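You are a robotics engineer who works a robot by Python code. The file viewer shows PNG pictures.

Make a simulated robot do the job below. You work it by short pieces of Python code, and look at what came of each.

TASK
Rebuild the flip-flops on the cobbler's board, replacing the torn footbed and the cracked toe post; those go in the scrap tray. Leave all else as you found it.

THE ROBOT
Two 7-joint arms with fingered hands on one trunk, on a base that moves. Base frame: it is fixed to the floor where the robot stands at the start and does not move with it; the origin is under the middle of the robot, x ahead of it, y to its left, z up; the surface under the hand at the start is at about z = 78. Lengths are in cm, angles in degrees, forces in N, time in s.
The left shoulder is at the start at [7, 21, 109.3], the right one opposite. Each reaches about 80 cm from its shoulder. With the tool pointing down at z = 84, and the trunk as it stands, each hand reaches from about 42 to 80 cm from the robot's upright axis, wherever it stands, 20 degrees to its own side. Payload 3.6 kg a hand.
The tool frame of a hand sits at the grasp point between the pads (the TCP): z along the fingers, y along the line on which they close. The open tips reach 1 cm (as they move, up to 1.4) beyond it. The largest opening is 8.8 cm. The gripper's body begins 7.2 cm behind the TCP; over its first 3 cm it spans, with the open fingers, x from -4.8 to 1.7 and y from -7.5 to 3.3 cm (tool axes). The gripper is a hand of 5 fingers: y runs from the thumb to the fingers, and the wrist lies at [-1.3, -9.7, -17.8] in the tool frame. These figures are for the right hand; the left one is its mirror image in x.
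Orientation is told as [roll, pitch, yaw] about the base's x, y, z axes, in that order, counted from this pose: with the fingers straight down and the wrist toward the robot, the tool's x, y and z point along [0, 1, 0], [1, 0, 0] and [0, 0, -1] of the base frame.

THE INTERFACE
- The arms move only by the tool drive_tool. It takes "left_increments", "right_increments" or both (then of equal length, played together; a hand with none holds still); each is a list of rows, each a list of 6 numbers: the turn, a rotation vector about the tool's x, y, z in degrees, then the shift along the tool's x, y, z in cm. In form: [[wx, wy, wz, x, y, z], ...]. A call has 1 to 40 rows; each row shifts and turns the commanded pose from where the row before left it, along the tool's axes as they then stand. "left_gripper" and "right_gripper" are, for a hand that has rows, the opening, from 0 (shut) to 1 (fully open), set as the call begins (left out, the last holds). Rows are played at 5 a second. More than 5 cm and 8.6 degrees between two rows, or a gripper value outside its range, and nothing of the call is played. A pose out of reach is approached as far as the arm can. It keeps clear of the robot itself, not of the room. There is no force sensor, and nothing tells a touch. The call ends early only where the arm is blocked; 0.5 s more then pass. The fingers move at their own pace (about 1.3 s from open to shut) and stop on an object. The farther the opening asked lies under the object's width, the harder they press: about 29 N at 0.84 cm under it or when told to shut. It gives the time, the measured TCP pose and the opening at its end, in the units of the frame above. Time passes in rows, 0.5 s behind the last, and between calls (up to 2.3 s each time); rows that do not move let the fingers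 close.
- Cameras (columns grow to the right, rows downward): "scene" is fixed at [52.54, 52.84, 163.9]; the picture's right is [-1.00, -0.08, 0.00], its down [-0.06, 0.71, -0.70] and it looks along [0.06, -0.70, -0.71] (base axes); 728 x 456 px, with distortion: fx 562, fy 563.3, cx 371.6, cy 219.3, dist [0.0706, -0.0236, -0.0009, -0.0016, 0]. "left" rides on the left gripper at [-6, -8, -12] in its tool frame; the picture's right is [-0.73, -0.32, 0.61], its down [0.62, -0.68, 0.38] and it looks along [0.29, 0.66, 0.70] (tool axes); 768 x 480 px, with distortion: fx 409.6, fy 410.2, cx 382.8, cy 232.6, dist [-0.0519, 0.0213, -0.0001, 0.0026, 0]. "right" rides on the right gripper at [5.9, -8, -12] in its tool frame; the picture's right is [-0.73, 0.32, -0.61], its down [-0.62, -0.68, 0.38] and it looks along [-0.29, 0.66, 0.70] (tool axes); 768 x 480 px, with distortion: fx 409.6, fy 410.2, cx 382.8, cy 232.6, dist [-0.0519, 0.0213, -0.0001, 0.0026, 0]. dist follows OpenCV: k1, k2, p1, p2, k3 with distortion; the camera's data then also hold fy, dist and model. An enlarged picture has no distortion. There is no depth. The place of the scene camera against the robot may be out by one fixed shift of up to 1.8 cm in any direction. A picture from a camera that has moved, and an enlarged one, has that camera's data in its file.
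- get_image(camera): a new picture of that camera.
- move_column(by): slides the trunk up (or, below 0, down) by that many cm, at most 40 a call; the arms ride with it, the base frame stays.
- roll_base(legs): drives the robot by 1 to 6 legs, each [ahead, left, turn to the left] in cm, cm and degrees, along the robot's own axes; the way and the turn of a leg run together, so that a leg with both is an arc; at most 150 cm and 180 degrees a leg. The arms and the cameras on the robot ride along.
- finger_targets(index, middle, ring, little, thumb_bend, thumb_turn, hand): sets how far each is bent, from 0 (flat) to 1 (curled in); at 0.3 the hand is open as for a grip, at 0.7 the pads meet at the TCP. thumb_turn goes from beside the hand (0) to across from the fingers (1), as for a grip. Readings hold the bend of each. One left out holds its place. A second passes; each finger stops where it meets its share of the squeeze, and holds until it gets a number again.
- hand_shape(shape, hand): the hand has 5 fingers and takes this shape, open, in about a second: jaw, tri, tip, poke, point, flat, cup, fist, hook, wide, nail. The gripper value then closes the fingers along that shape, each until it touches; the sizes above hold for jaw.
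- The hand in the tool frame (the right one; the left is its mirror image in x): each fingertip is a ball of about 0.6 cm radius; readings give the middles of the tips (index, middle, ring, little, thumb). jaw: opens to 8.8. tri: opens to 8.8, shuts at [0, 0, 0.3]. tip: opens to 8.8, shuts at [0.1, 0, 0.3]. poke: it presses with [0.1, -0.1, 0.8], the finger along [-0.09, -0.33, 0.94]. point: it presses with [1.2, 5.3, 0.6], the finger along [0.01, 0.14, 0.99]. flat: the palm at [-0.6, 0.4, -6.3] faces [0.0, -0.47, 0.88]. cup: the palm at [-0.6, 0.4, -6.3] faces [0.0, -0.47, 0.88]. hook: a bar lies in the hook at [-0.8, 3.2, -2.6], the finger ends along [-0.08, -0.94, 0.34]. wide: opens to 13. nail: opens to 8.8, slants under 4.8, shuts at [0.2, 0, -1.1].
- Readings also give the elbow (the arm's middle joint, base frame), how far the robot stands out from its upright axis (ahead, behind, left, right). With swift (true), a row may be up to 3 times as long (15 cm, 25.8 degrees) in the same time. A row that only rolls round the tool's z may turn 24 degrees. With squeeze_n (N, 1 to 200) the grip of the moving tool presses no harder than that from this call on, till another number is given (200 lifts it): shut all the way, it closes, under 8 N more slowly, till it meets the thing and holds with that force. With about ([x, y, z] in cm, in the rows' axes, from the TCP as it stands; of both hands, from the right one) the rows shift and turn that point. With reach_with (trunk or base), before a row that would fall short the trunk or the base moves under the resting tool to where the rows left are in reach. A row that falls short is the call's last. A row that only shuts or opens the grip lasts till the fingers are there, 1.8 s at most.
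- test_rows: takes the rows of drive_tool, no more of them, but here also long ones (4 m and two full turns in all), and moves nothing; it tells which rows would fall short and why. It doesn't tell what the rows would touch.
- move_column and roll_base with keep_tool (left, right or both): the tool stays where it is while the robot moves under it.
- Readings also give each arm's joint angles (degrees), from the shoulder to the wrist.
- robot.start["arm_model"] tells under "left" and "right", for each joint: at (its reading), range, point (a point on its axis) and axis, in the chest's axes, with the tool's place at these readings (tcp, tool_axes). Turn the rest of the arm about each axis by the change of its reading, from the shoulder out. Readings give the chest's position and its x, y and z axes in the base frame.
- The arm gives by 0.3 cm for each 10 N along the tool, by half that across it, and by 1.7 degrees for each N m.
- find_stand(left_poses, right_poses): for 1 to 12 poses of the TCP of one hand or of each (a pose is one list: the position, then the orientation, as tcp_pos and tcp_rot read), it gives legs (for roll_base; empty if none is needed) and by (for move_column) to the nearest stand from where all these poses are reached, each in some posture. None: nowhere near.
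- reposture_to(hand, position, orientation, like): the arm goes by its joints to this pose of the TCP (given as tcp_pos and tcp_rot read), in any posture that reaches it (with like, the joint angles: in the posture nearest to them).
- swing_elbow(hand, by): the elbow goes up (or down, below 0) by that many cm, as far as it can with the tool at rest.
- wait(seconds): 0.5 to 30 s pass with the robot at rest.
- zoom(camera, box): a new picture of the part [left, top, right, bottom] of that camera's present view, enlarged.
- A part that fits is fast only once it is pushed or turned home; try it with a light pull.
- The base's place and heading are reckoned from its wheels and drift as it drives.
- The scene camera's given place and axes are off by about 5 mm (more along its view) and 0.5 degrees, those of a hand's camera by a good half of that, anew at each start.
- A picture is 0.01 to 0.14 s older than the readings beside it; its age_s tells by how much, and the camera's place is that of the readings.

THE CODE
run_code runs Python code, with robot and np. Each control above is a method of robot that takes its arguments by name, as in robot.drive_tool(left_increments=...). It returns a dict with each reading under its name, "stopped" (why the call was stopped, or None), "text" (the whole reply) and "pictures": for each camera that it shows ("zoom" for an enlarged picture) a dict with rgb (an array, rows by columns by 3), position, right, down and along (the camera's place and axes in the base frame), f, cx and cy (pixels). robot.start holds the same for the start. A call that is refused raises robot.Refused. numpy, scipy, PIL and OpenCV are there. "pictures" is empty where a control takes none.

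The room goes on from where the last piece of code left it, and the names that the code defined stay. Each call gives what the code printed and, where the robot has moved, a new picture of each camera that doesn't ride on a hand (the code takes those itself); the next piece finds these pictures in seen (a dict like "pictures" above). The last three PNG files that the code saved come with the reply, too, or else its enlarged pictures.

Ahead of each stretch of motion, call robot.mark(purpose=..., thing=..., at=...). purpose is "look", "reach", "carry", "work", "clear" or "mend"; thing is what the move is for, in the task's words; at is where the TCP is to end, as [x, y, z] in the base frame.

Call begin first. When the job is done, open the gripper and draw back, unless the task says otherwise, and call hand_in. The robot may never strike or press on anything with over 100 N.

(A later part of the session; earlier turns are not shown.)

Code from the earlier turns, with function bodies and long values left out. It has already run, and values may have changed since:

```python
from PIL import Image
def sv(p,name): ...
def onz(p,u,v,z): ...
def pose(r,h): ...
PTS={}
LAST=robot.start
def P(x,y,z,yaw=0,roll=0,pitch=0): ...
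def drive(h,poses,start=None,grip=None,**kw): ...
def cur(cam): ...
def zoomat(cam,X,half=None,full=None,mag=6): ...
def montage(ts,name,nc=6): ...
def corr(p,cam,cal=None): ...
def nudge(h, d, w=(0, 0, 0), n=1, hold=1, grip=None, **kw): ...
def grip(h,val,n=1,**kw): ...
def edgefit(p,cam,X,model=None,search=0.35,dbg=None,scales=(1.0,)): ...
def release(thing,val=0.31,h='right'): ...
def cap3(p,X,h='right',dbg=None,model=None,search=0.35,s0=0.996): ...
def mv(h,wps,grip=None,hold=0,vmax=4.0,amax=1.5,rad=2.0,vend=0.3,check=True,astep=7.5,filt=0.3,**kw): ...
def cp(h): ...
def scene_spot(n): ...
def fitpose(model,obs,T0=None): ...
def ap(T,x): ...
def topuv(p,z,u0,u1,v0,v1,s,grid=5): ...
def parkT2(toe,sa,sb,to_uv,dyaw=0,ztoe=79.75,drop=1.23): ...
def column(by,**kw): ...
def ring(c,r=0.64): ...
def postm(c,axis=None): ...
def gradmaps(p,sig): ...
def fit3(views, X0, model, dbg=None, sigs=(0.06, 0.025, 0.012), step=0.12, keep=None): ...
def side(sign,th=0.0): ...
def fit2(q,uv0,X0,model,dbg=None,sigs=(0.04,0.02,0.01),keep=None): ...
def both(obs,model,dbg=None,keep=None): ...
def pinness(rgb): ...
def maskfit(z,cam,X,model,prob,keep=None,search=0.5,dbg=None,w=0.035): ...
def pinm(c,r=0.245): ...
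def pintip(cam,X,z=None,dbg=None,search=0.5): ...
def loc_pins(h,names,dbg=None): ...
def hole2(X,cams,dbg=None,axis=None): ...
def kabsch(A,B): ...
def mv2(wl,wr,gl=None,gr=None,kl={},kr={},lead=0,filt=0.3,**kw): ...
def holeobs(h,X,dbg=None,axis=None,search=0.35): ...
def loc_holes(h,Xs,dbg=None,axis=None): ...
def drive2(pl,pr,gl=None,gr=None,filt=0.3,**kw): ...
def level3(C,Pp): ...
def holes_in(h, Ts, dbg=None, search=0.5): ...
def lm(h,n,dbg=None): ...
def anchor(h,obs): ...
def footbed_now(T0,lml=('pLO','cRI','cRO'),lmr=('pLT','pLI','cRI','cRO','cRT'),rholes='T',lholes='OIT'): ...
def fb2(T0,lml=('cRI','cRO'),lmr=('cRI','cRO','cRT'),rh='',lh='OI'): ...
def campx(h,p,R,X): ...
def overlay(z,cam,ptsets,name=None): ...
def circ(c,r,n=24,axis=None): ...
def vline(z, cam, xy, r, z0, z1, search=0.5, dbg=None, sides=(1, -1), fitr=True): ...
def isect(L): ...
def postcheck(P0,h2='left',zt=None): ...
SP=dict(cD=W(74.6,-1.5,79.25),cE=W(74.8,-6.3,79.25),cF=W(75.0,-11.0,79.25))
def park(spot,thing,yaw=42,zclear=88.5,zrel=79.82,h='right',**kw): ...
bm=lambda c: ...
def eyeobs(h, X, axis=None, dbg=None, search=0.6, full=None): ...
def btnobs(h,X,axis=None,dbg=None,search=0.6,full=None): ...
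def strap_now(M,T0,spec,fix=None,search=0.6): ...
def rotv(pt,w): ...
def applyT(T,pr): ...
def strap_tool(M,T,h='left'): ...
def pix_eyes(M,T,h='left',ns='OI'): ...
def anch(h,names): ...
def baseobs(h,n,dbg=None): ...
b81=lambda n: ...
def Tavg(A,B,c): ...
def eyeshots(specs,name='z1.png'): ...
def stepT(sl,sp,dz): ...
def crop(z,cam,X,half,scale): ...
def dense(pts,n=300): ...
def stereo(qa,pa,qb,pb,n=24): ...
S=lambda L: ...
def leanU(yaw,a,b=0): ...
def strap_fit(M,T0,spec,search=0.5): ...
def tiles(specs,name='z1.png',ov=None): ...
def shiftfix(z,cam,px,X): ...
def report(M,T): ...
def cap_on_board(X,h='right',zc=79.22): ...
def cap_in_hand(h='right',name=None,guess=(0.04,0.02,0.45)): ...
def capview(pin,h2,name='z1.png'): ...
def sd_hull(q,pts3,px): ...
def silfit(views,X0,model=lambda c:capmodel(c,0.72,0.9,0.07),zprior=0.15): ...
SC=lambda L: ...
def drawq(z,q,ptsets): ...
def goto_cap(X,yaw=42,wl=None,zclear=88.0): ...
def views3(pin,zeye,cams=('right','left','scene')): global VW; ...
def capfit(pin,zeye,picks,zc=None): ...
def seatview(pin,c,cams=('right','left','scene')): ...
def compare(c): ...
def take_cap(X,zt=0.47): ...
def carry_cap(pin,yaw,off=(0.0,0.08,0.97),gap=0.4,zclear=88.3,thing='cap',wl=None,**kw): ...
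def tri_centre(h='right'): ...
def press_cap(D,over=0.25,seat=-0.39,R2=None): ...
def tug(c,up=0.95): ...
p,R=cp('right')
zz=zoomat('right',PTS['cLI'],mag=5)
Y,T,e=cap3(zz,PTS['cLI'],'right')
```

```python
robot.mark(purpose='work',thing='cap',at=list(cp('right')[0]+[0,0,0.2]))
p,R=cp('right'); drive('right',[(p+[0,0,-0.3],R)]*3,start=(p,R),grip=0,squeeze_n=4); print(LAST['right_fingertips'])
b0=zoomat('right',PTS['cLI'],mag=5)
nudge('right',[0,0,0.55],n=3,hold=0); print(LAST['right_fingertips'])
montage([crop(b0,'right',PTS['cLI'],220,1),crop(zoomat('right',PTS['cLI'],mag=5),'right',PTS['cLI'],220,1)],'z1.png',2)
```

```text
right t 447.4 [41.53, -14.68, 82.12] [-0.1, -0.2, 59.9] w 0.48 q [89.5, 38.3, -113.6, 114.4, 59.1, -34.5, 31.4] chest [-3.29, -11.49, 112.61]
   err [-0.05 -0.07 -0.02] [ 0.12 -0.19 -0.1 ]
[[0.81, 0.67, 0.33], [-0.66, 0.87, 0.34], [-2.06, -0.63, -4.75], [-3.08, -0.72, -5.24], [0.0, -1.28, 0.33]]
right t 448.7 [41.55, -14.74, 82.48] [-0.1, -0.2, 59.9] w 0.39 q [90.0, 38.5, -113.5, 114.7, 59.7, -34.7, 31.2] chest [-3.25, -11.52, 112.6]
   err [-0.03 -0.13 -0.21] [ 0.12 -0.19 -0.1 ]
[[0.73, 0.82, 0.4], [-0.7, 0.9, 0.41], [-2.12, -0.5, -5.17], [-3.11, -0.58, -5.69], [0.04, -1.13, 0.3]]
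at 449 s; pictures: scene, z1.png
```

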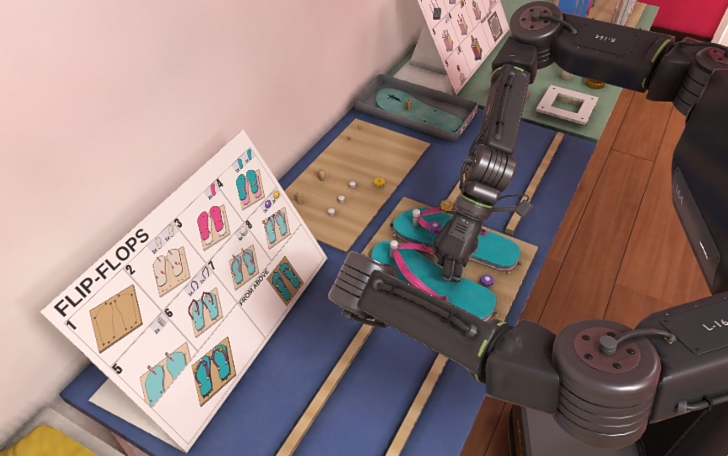

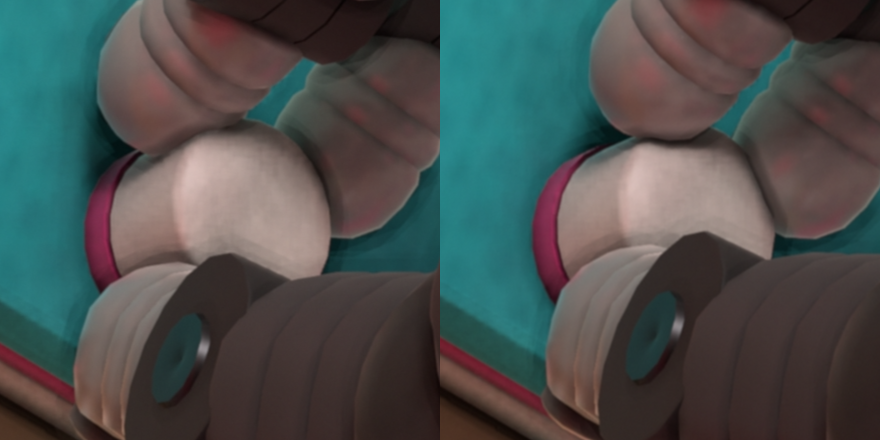

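```python
d=[]
for n in ('cD','cE','cF'):
    X=SP[n]; z=zoomat('scene',X); e=edgefit(z,'scene',np.r_[X[:2],79.22],dbg=d,search=0.6); PTS[n]=onz(corr(z,'scene'),e[0],e[1],79.22)-[0,0.08,0]; print(n,PTS[n],X,np.round(e[2:],2))
release('cap',0.3)
def take_cap(X,zt=0.5,sq=5):
    T=cap_on_board(X)
    if np.abs(T[:2]).max()>0.75: raise RuntimeError('cap not where expected')
    nudge('right',cp('right')[1]@(T-np.array([0.04,0.06,zt])),n=1,hold=0)
    grip('right',0,n=4,squeeze_n=sq)
    return cap_in_hand(name='z1.png')
goto_cap(PTS['cD'],yaw=42); take_cap(PTS['cD'])
```

```text
cD [ 67.26 -31.95  79.22] [ 67.26 -32.3   79.25] [0.99 0.73]
cE [ 65.6  -36.05  79.22] [ 65.45 -36.75  79.25] [1.   0.73]
cF [ 63.74 -40.9   79.22] [ 63.69 -41.11  79.25] [0.99 0.72]
right t 450.1 [41.54, -14.67, 82.66] [-0.1, -0.2, 59.9] w 2.64 q [90.2, 38.5, -113.5, 114.7, 60.0, -34.8, 31.0] chest [-3.29, -11.51, 112.61]
   err [-0.04 -0.06 -0.03] [ 0.12 -0.19 -0.1 ]
   tips [[0.8, 1.91, 0.4], [-0.74, 1.93, 0.23], [-2.06, -0.6, -4.67], [-3.0, -0.7, -5.17], [0.01, -2.04, 0.15]]
right t 454.2 [67.22, -32.18, 80.15] [-0.1, -0.2, 41.8] w 2.65 q [76.6, 21.5, -93.9, 30.2, 118.5, -45.4, -47.2] chest [-3.27, -11.45, 112.78]
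   err [-0.04 -0.17  0.11] [ 0.06 -0.22 -0.2 ]
   cam err [-0.05 -0.08  0.09]
   cap in tool [0.05 0.08 0.9 ] tcp z 80.12 [0.99 0.76]
right t 454.9 [66.95, -31.94, 79.7] [-0.1, -0.2, 41.8] w 2.65 q [76.1, 21.2, -93.6, 29.5, 118.6, -45.2, -47.8] chest [-3.26, -11.45, 112.77]
   err [-0.3   0.09  0.03] [ 0.08 -0.14 -0.14]
right t 456.6 [66.94, -31.94, 79.7] [-0.1, -0.2, 41.8] w 0.54 q [76.1, 21.2, -93.6, 29.6, 118.6, -45.2, -47.7] chest [-3.27, -11.45, 112.77]
   err [-0.31  0.09  0.03] [ 0.08 -0.14 -0.14]
   tips [[0.71, 0.68, 0.4], [-0.85, 0.92, 0.44], [-2.1, -0.59, -4.94], [-2.97, -0.73, -5.48], [0.01, -1.19, 0.34]]
   cap in hand [-0.28 -0.07  0.67] [0.98 0.43]
at 457 s; pictures: scene, z1.png
```

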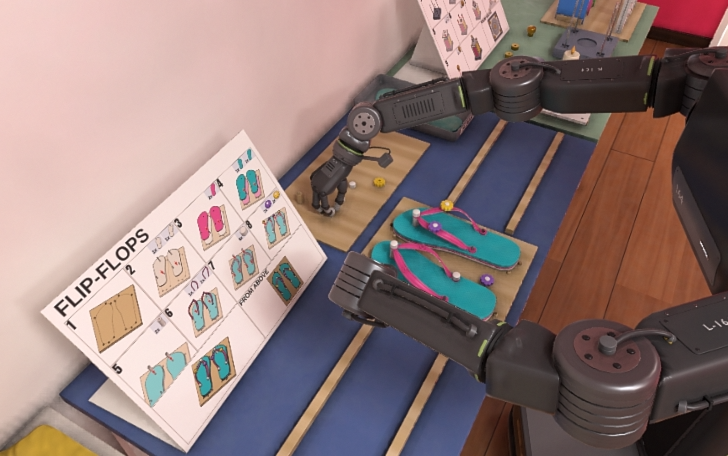

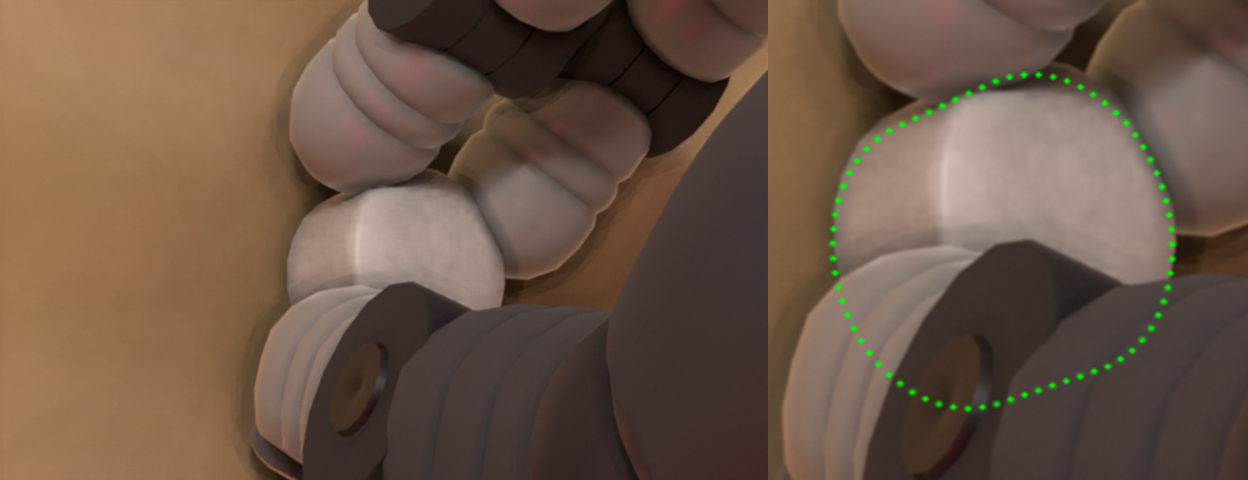

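```python
carry_cap('pLO',64,off=(-0.18,0.0,0.95)); print(tri_centre()); cap_in_hand(name='z3.png'); views3('pLO',81.29)
```

```text
right t 460.8 [43.52, -9.46, 83.42] [0.1, 0.1, 63.8] w 0.53 q [94.5, 27.3, -115.5, 105.7, 71.0, -31.3, 25.5] chest [-3.31, -11.52, 112.41]
   err [-0.07  0.03  0.01] [-0.05  0.13 -0.2 ]
    [[0.71, 0.64, 0.4], [-0.69, 0.88, 0.44], [-2.06, -0.38, -5.34], [-3.1, -0.51, -5.79], [-0.04, -1.16, 0.21]]
[-0.13 -0.07]
   cap in hand [-0.39  0.04  0.77] [0.97 0.41]
at 461 s; pictures: scene, z3.png, z1.png
```

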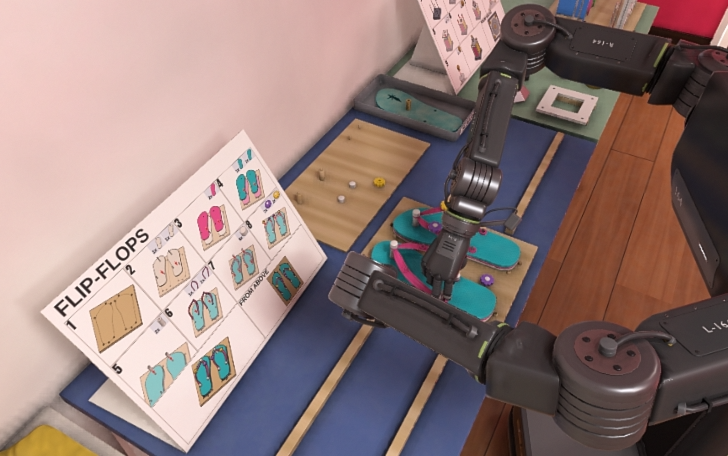

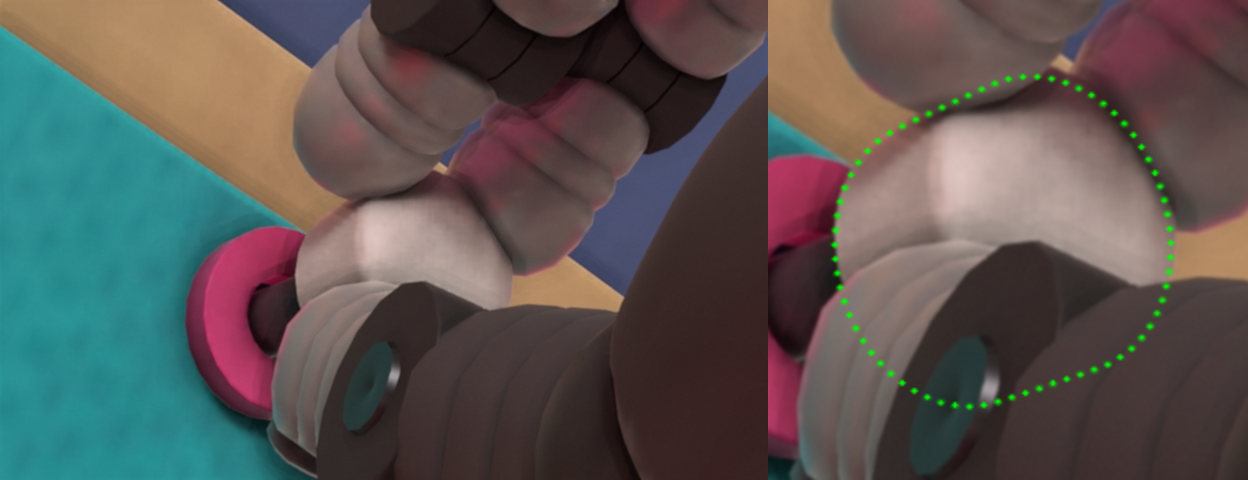

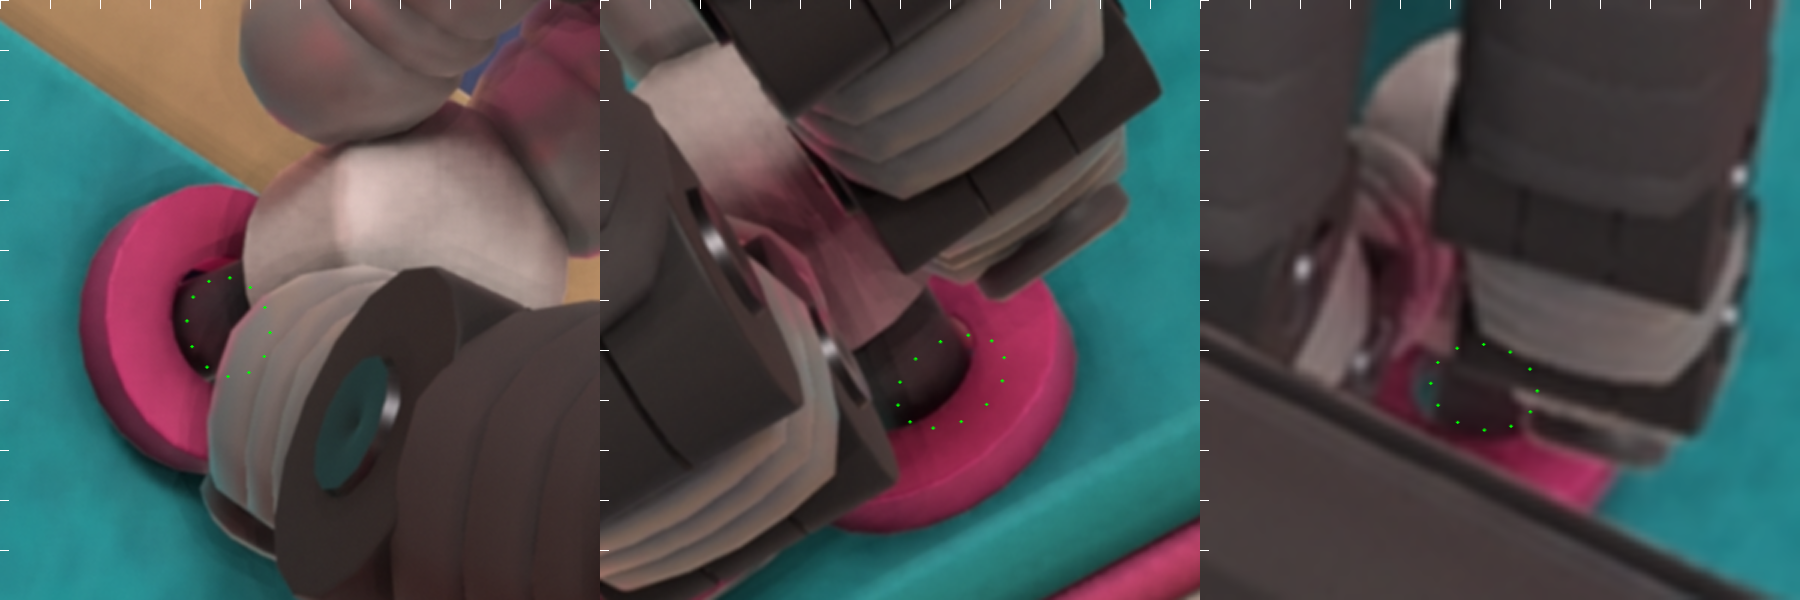

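```python
D=capfit('pLO',81.29,{'right':((219,322),[(243,245),(248,300),(252,210),(275,178),(566,275),(563,250)]),'left':((318,372),[(255,347),(290,325),(318,290)]),'scene':((280,392),[(165,105),(185,65),(220,38)])})
```

```text
shift right [ 0.05 -0.02  0.02]
   shift left [-0.07  0.12 -0.08]
   shift scene [-0.02 -0.02  0.02]
   silfit res [ 0.01  0.02  0.01  0.03  0.01  0.02 -0.01 -0.01  0.02  0.02  0.01  0.    0.01]
   cap - pin tip [ 0.09 -0.02  0.88]
at 461 s; pictures: z2.png
```

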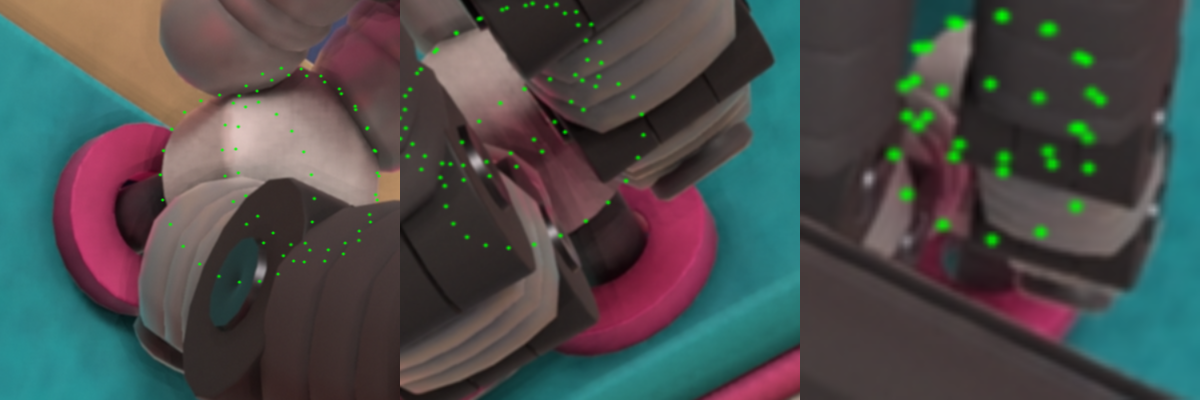

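```python
def press_cap(D,over=0.35,seat=-0.39,sq=11):
    p,R=cp('right'); dz=D[2]-seat; robot.mark(purpose='work',thing='cap',at=list(p+[0,0,-dz]))
    d1=dz-0.35; n=int(np.ceil(d1/0.28)); zs=np.r_[0.12,np.linspace(0,d1,n+1)[2:]]
    drive('right',[(p+np.array([-D[0],-D[1],-z_]),R) for z_ in zs],start=(p,R))
    nudge('right',[0,0,-0.35-over],n=4,hold=0,squeeze_n=sq); print('   ',LAST['right_fingertips'])
press_cap(D+[0,0,0],seat=81.73-PTS['pLO'][2]); seatview('pLO','cLO')
```

```text
right t 461.9 [43.42, -9.46, 82.47] [0.2, 0.1, 64.0] w 0.53 q [93.1, 27.3, -115.7, 105.4, 69.0, -30.9, 26.3] chest [-3.3, -11.5, 112.41]
   err [-0.09  0.02 -0.08] [-0.    0.22 -0.  ]
right t 462.9 [43.39, -9.48, 82.2] [0.0, -0.2, 64.0] w 0.54 q [92.4, 27.1, -115.7, 104.8, 68.3, -30.5, 26.4] chest [-3.46, -11.48, 112.26]
   err [-0.12 -0.    0.35] [ 0.18 -0.09 -0.  ]
    [[0.7, 0.41, 0.27], [-0.63, 0.79, 0.27], [-2.12, -0.41, -5.49], [-3.12, -0.54, -5.87], [0.01, -1.15, 0.26]]
at 463 s; pictures: scene, z1.png
```

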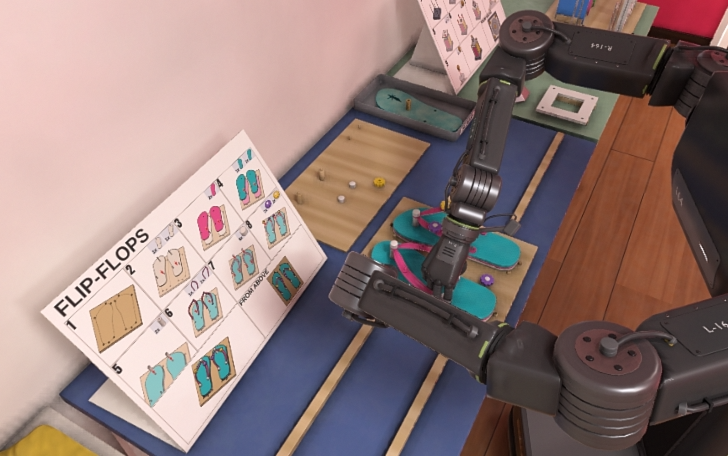

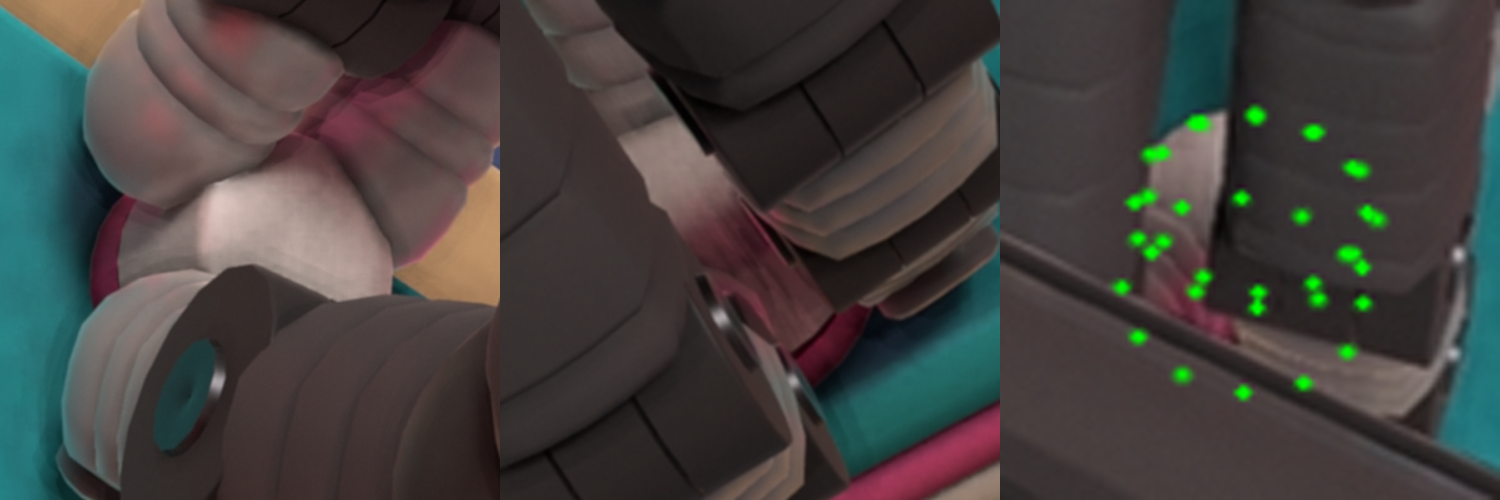

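```python
def tug(c,up=0.8):
    b0=zoomat('right',PTS[c],mag=5); a0_=zoomat('left',PTS[c])
    nudge('right',[0,0,up],n=4,hold=0,squeeze_n=4); print('   ',LAST['right_fingertips'])
    montage([crop(b0,'right',PTS[c],220,1),crop(zoomat('right',PTS[c],mag=5),'right',PTS[c],220,1),crop(a0_,'left',PTS[c],220,1),crop(zoomat('left',PTS[c]),'left',PTS[c],220,1)],'z1.png',4)
tug('cLO')
```

```text
right t 464.3 [43.55, -9.52, 82.55] [0.1, -0.1, 64.0] w 0.47 q [93.2, 26.9, -116.3, 105.1, 68.6, -30.2, 26.8] chest [-3.3, -11.46, 112.5]
   err [ 0.04 -0.04 -0.1 ] [0.13 0.05 0.  ]
    [[0.63, 0.53, 0.33], [-0.76, 0.92, 0.18], [-2.05, -0.41, -5.42], [-3.1, -0.5, -5.77], [0.04, -1.14, 0.32]]
at 464 s; pictures: scene, z1.png
```

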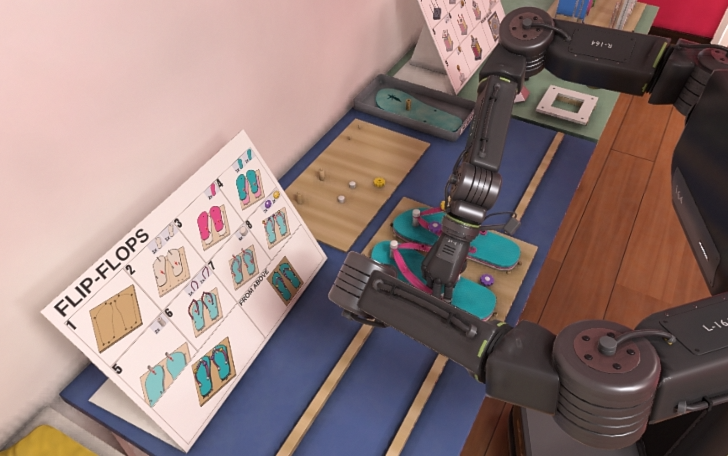

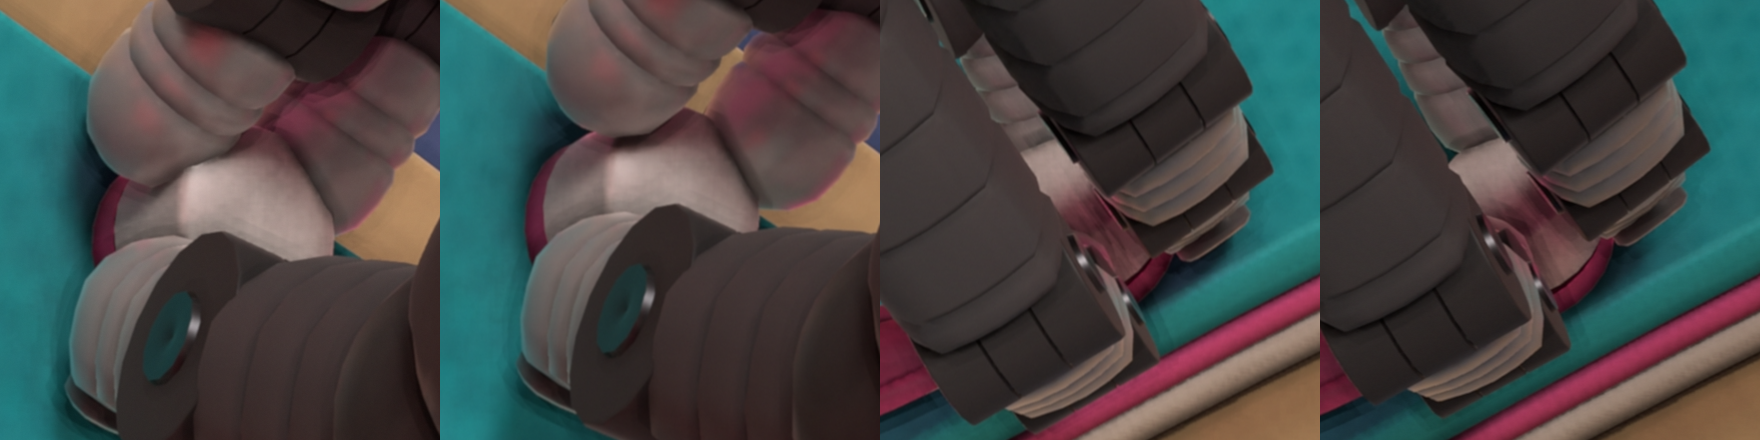

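```python
print(PTS)
print(pose(LAST,'right'),pose(LAST,'left'))
```

```text
{'LO': array([43.73, -9.63, 82.22]), 'LT': array([ 53.42, -19.09,  84.77]), 'Lp': array([ 48.  , -19.  ,  85.43]), 'Ly': array([ 51.04, -13.2 ,  85.43]), 'RT': array([ 49.46, -27.85,  84.8 ]), 'Rp': array([ 45.83, -23.84,  85.43]), 'Ry': array([ 43.52, -29.99,  85.45]), 'bFR': array([ 52.15, -37.85,  79.31]), 'hA': array([61.97,  5.31, 80.22]), 'hB': array([59.92,  0.2 , 80.21]), 'hT': array([50.04,  9.46, 80.2 ]), 'peg1': array([ 74.3 , -34.43,  81.86]), 'peg2': array([ 70.74, -42.42,  81.89]), 'post': array([ 64.21, -62.39,  81.48]), 'spin': array([ 66.31, -57.7 ,  79.84]), 'LI': array([ 41.22, -14.72,  82.17]), 'RI': array([ 37.93, -22.02,  82.17]), 'RO': array([ 35.57, -27.02,  82.17]), 'cLI': array([ 41.56, -14.68,  81.73]), 'cLO': array([43.73, -9.58, 81.73]), 'cLT': array([ 53.43, -19.05,  84.38]), 'cRT': array([ 49.45, -27.83,  84.39]), 'cA': array([ 64.11, -26.35,  79.22]), 'sNL': array([ 62.88, -21.47,  78.76]), 'sNR': array([ 46.57, -57.85,  78.74]), 'cB': array([ 61.89, -30.91,  79.13]), 'cC': array([ 60.72, -35.77,  79.12]), 'pLI': array([ 41.61, -14.61,  82.12]), 'pLO': array([43.76, -9.57, 82.06]), 'pLT': array([ 53.41, -19.01,  84.69]), 'cRI': array([ 38.29, -22.01,  81.73]), 'cRO': array([ 35.93, -27.  ,  81.72]), 'pRT': array([ 49.45, -27.83,  84.69]), 'pRI': array([ 38.29, -22.01,  82.1 ]), 'pRO': array([ 35.93, -27.  ,  82.1 ]), 'fP': array([ 35.48, -15.69,  80.48]), 'cD': array([ 67.26, -31.95,  79.22]), 'cE': array([ 65.6 , -36.05,  79.22]), 'cF': array([ 63.74, -40.9 ,  79.22])}
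(array([43.55, -9.52, 82.55]), array([[-0.9 ,  0.44, -0.  ],
       [ 0.44,  0.9 ,  0.  ],
       [ 0.  ,  0.  , -1.  ]])) (array([54.19, -1.42, 88.42]), array([[ 0.99, -0.12, -0.  ],
       [-0.12, -0.99,  0.  ],
       [-0.  , -0.  , -1.  ]]))
at 464 s; pictures: none, as the robot has not moved
```

```python
release('cap',0.3)
compare('cLO')
goto_cap(PTS['cE'])
T=cap_on_board(PTS['cE'])
sv_=cur('right'); Image.fromarray(sv_['rgb']).save('z2.png')
```

```text
right t 465.9 [43.56, -9.43, 82.64] [0.1, -0.1, 64.0] w 2.44 q [93.3, 27.0, -116.3, 105.1, 68.9, -30.2, 26.6] chest [-3.33, -11.43, 112.5]
   err [ 0.05  0.05 -0.01] [0.13 0.05 0.  ]
   tips [[0.67, 1.92, 0.36], [-0.76, 1.92, 0.26], [-2.06, -0.59, -4.73], [-3.07, -0.79, -5.24], [-0.05, -2.02, 0.3]]
right t 470.2 [65.8, -36.27, 80.14] [0.2, -0.2, 42.0] w 2.43 q [77.0, 29.5, -94.6, 37.9, 119.6, -45.4, -48.0] chest [-3.27, -11.6, 112.31]
   err [ 0.2  -0.17  0.1 ] [ 0.28 -0.01  0.  ]
   cam err [ 0.04 -0.02  0.01]
   cap in tool [ 0.18 -0.03  0.86] tcp z 80.08 [0.99 0.75]
at 470 s; pictures: scene, z1.png, z2.png
```

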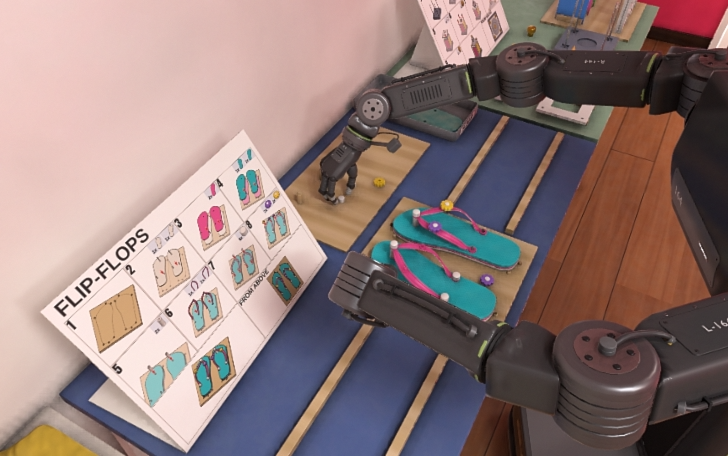

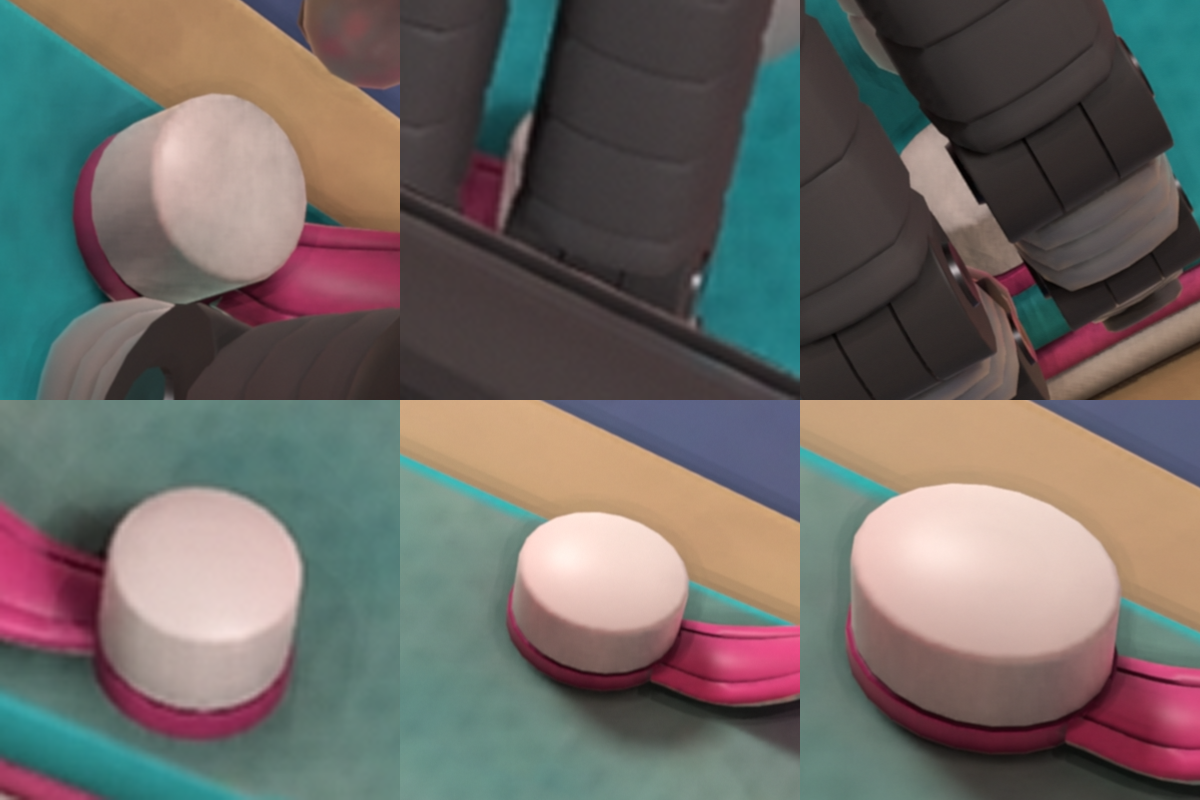

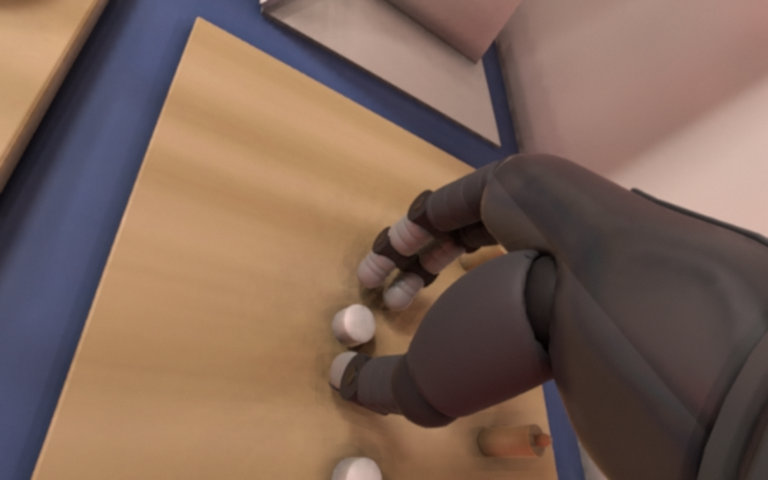

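```python
T=take_cap(PTS['cE'])
```

```text
cap in tool [ 0.18 -0.03  0.86] tcp z 80.08 [0.99 0.74]
right t 470.8 [65.29, -36.13, 79.65] [0.2, -0.2, 42.0] w 2.43 q [76.7, 30.0, -94.6, 39.0, 119.3, -44.7, -47.5] chest [-3.27, -11.61, 112.31]
   err [-0.18 -0.04 -0.05] [ 0.21 -0.02  0.  ]
right t 472.8 [65.29, -36.11, 79.66] [0.2, -0.2, 42.0] w 0.48 q [76.7, 30.0, -94.6, 39.0, 119.3, -44.7, -47.5] chest [-3.27, -11.6, 112.31]
   err [-0.18 -0.02 -0.04] [ 0.21 -0.02  0.  ]
   tips [[0.67, 1.08, 0.41], [-0.65, 0.97, 0.41], [-2.15, -0.46, -5.14], [-3.1, -0.65, -5.7], [0.11, -0.79, 0.36]]
   cap in hand [0.05 0.05 0.49] [0.99 0.4 ]
at 473 s; pictures: scene, z1.png
```

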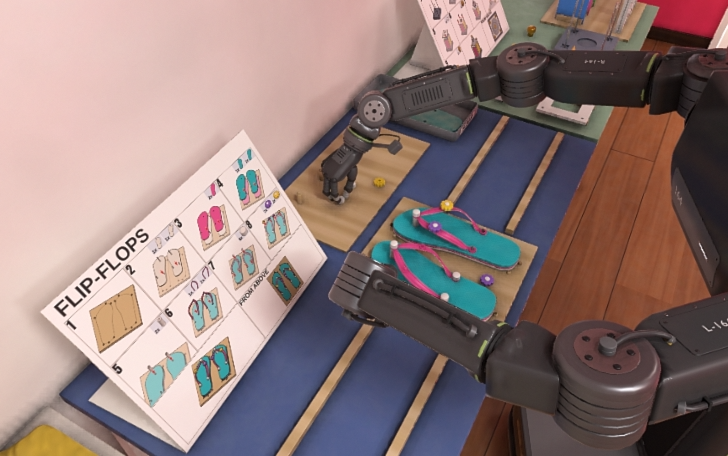

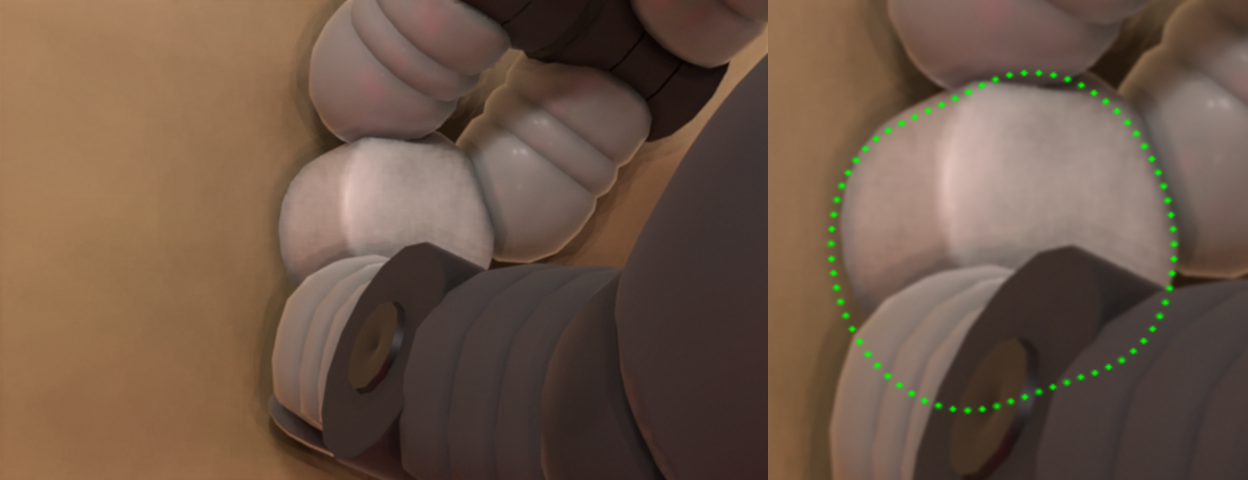

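```python
carry_cap('pRI',62,off=(0.05,0.05,0.95))
views3('pRI',81.29)
```

```text
right t 476.7 [38.18, -22.09, 83.45] [0.1, 0.0, 62.1] w 0.68 q [93.7, 54.6, -117.0, 124.4, 67.3, -32.9, 16.3] chest [-3.27, -11.51, 112.22]
   err [-0.13 -0.01  0.  ] [0.05 0.09 0.1 ]
    [[0.81, 0.96, 0.27], [-0.65, 0.97, 0.41], [-2.16, -0.43, -5.4], [-3.06, -0.55, -5.86], [0.04, -0.83, 0.17]]
at 477 s; pictures: scene, z1.png
```

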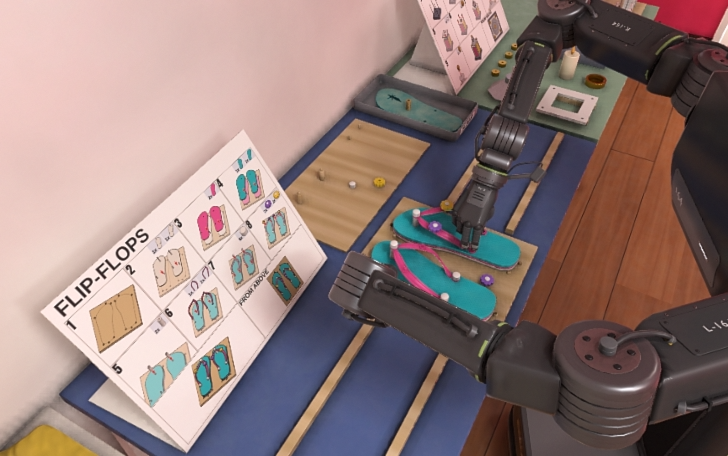

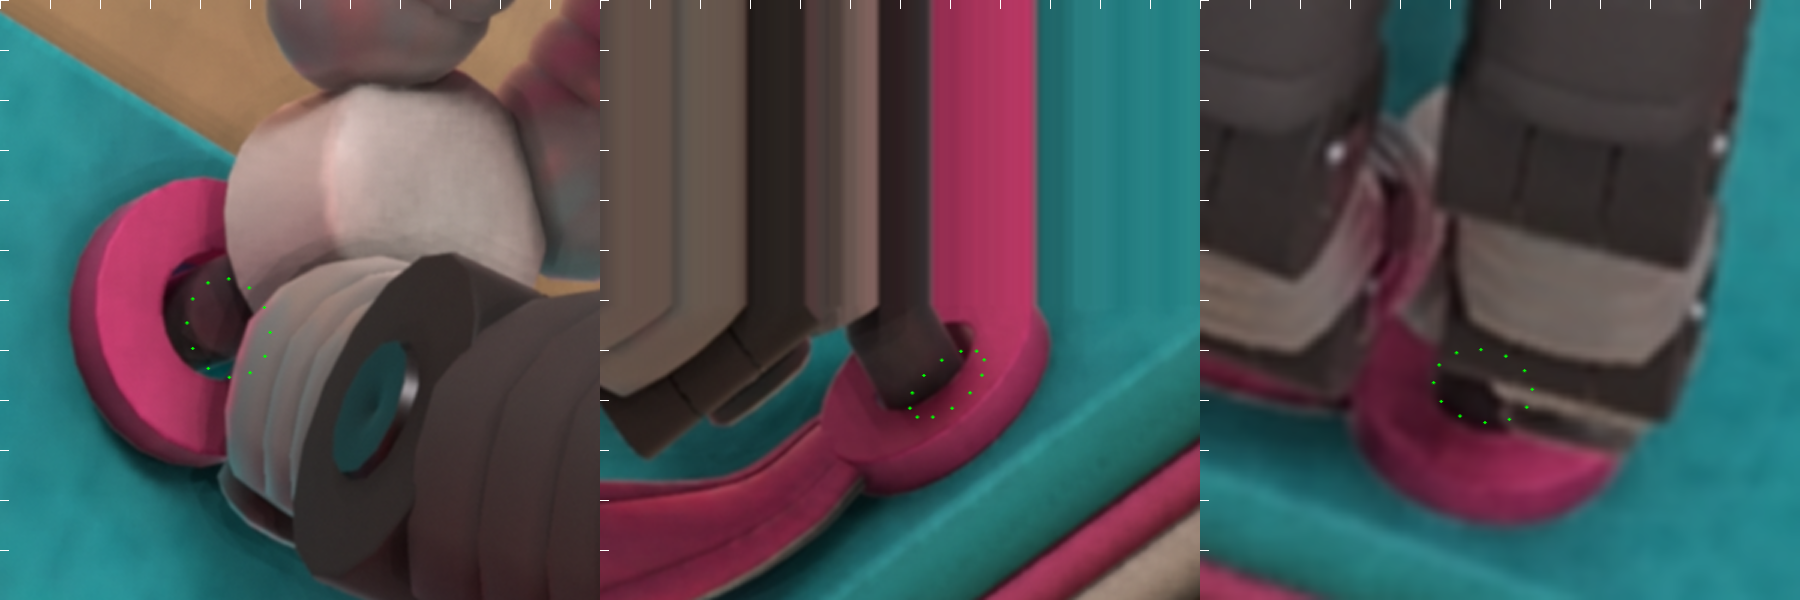

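```python
q0=LAST['left_joint_angles'] if 'left_joint_angles' in LAST else None
print([k for k in LAST.keys()])
for (x,y,z,yaw) in [(31,-4,87.5,-60),(33,-3,87.5,-65),(35,-3,87,-70),(33,-4,86.5,-55),(36,-4,87,-75)]:
    p,R=P(x,y,z,yaw); c=p+R@np.array([-6,-8,-12.])
    Rr=cp('right')[1]; d=c-PTS['pRI']; dt=Rr.T@d
    print((x,y,z,yaw),'cam',c,'az in right tool',np.degrees(np.arctan2(dt[1],dt[0])).round(),'el',np.degrees(np.arctan2(d[2],np.hypot(*d[:2]))).round(),[campx('left',p,R,PTS[k]) for k in ('pRI','pRO','fP')])
```

```text
['stopped', 'text', 'time_s', 'left_tcp_pos', 'left_tcp_rot', 'left_grip_width', 'left_shape', 'left_bend', 'left_fingertips', 'left_joint angles', 'left_elbow', 'right_tcp_pos', 'right_tcp_rot', 'right_grip_width', 'right_shape', 'right_bend', 'right_fingertips', 'right_joint angles', 'right_elbow', "right joints allow a turn about the tool's z of", 'trunk travel left (down, up)', 'robot x, y, heading', 'stands out', 'chest position', 'chest axes', 'pictures']
(31, -4, 87.5, -60) cam [21.8  -0.07 99.5 ] az in right tool 25.0 el 32.0 [array([376.65, 102.62,  32.49]), array([406.47,  41.98,  35.04]), array([415.02, 172.04,  28.15])]
(33, -3, 87.5, -65) cam [24.18  1.71 99.5 ] az in right tool 31.0 el 32.0 [array([380.98,  96.09,  32.62]), array([406.14,  36.64,  35.58]), array([426.82, 159.15,  28.14])]
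(35, -3, 87, -70) cam [26.63  2.47 99.  ] az in right tool 37.0 el 32.0 [array([380.56,  93.25,  31.94]), array([401.54,  34.09,  35.23]), array([434.48, 151.27,  27.4 ])]
(33, -4, 86.5, -55) cam [23.5  -0.89 98.5 ] az in right tool 27.0 el 32.0 [array([408.71,  69.91,  30.56]), array([445.56,   3.65,  33.26]), array([447.  , 148.17,  26.21])]
(36, -4, 87, -75) cam [28.13  2.17 99.  ] az in right tool 39.0 el 33.0 [array([375.31, 108.9 ,  31.2 ]), array([391.96,  50.13,  34.61]), array([436.01, 163.05,  26.75])]
at 477 s; pictures: none, as the robot has not moved
```

```python
g=P(31,-4,87.5,-60)
robot.mark(purpose='reach',thing='purple flower',at=list(g[0]))
mv('left',[g],amax=1.2)
views3('pRI',81.29,cams=('right','left'))
Image.fromarray(cur('left')['rgb']).save('z2.png')
```

```text
left t 480.1 [30.8, -4.02, 87.39] [0.3, -0.1, -60.1] w 3.96 q [99.4, 53.2, -118.1, 142.3, 50.5, -43.0, 44.1] chest [-3.28, -11.47, 112.46]
   err [-0.2  -0.02 -0.11] [ 0.06 -0.31 -0.1 ]
   cam err [-0.35 -0.05 -0.28]
at 480 s; pictures: scene, z1.png, z2.png
```

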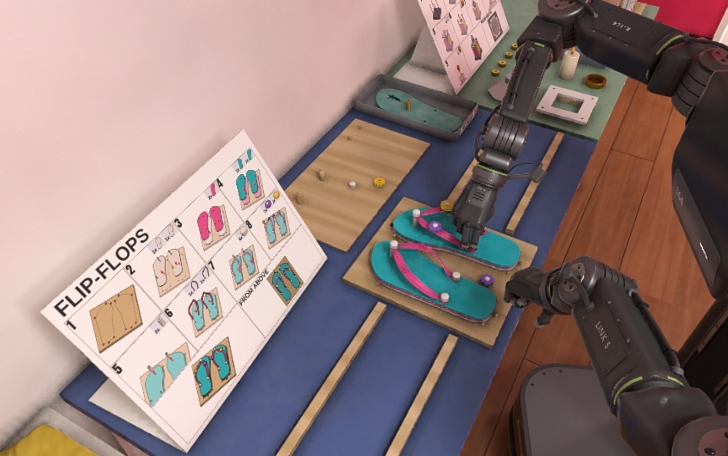

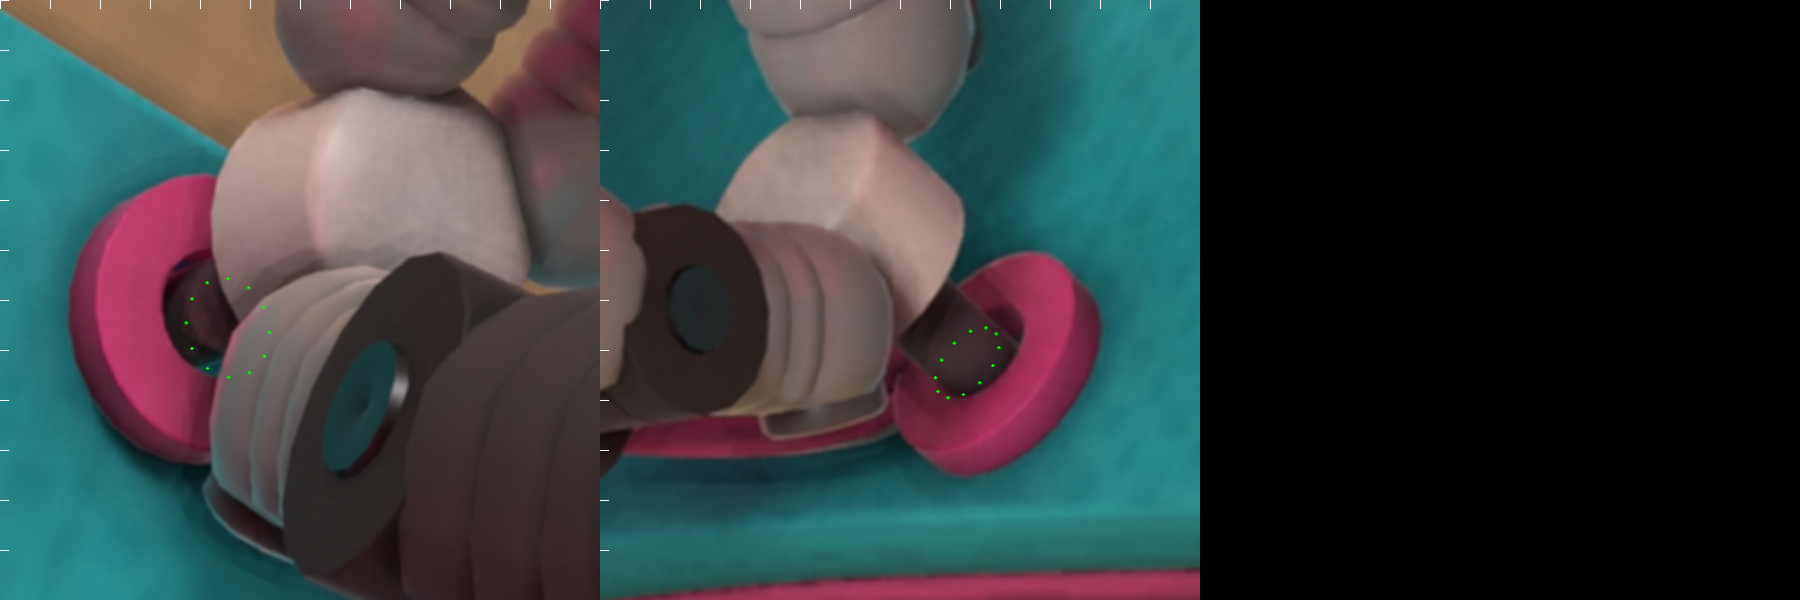

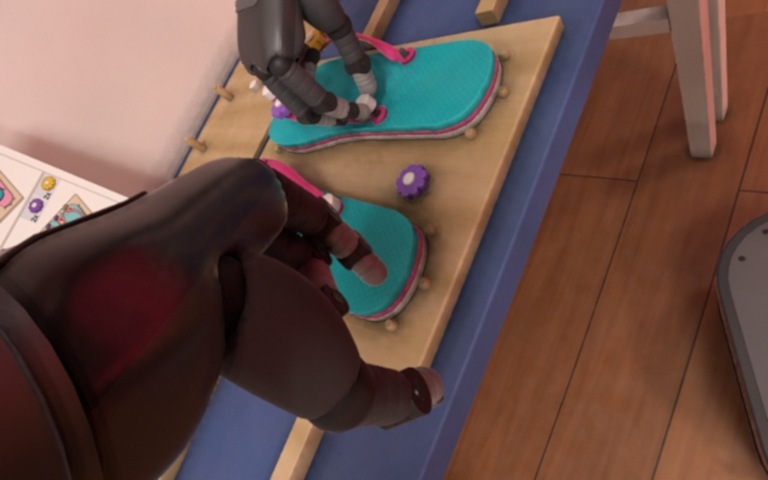

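```python
D=capfit('pRI',81.29,{'right':((215,315),[(211,210),(215,170),(232,135),(262,116),(215,260),(228,300),(505,150),(522,210),(528,260)]),
 'left':((374,357),[(290,128),(320,155),(358,195),(365,220),(358,260),(340,295),(310,325),(120,208),(145,165),(175,132)])})
```

```text
shift right [ 0.07 -0.06  0.02]
   shift left [0.05 0.03 0.01]
   silfit res [ 0.05  0.02 -0.01 -0.    0.06  0.06 -0.    0.01 -0.03 -0.02 -0.03 -0.02 -0.01 -0.01 -0.    0.03  0.05  0.05  0.03 -0.04]
   cap - pin tip [-0.02  0.14  0.67]
at 480 s; pictures: z2.png
```

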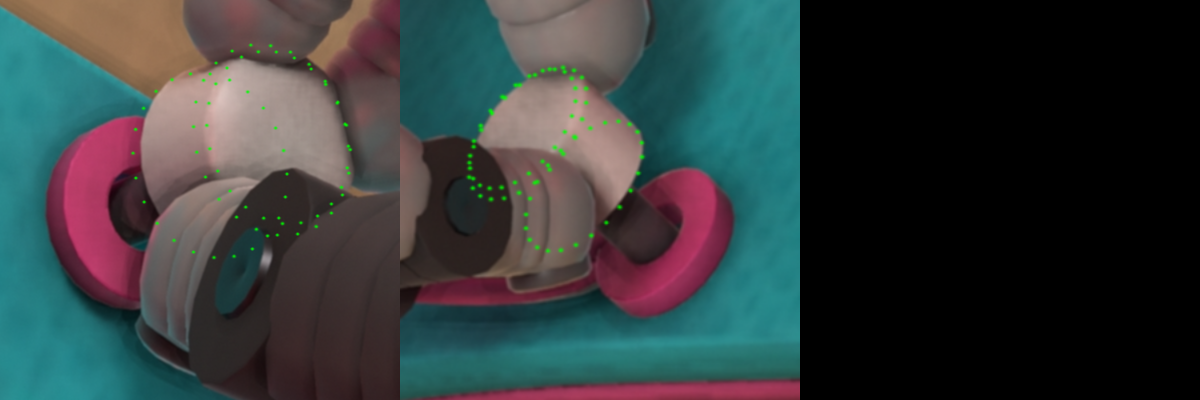

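```python
press_cap(D,seat=81.73-PTS['pRI'][2])
seatview('pRI','cRI',cams=('right','left'))
```

```text
right t 481.1 [38.26, -22.28, 82.82] [0.1, 0.0, 62.1] w 0.57 q [92.7, 54.3, -117.2, 123.5, 66.5, -32.2, 16.2] chest [-3.28, -11.47, 112.46]
   err [-0.07 -0.06  0.06] [0.05 0.09 0.1 ]
right t 482.2 [38.25, -22.04, 82.23] [0.1, -0.1, 62.1] w 0.53 q [91.8, 54.2, -117.2, 123.0, 65.6, -31.7, 16.3] chest [-3.43, -11.48, 112.25]
   err [-0.08  0.18  0.17] [0.14 0.04 0.1 ]
    [[0.76, 0.9, 0.32], [-0.84, 0.97, 0.27], [-2.12, -0.34, -5.52], [-3.12, -0.46, -5.9], [-0.12, -0.86, 0.29]]
at 482 s; pictures: scene, z1.png
```

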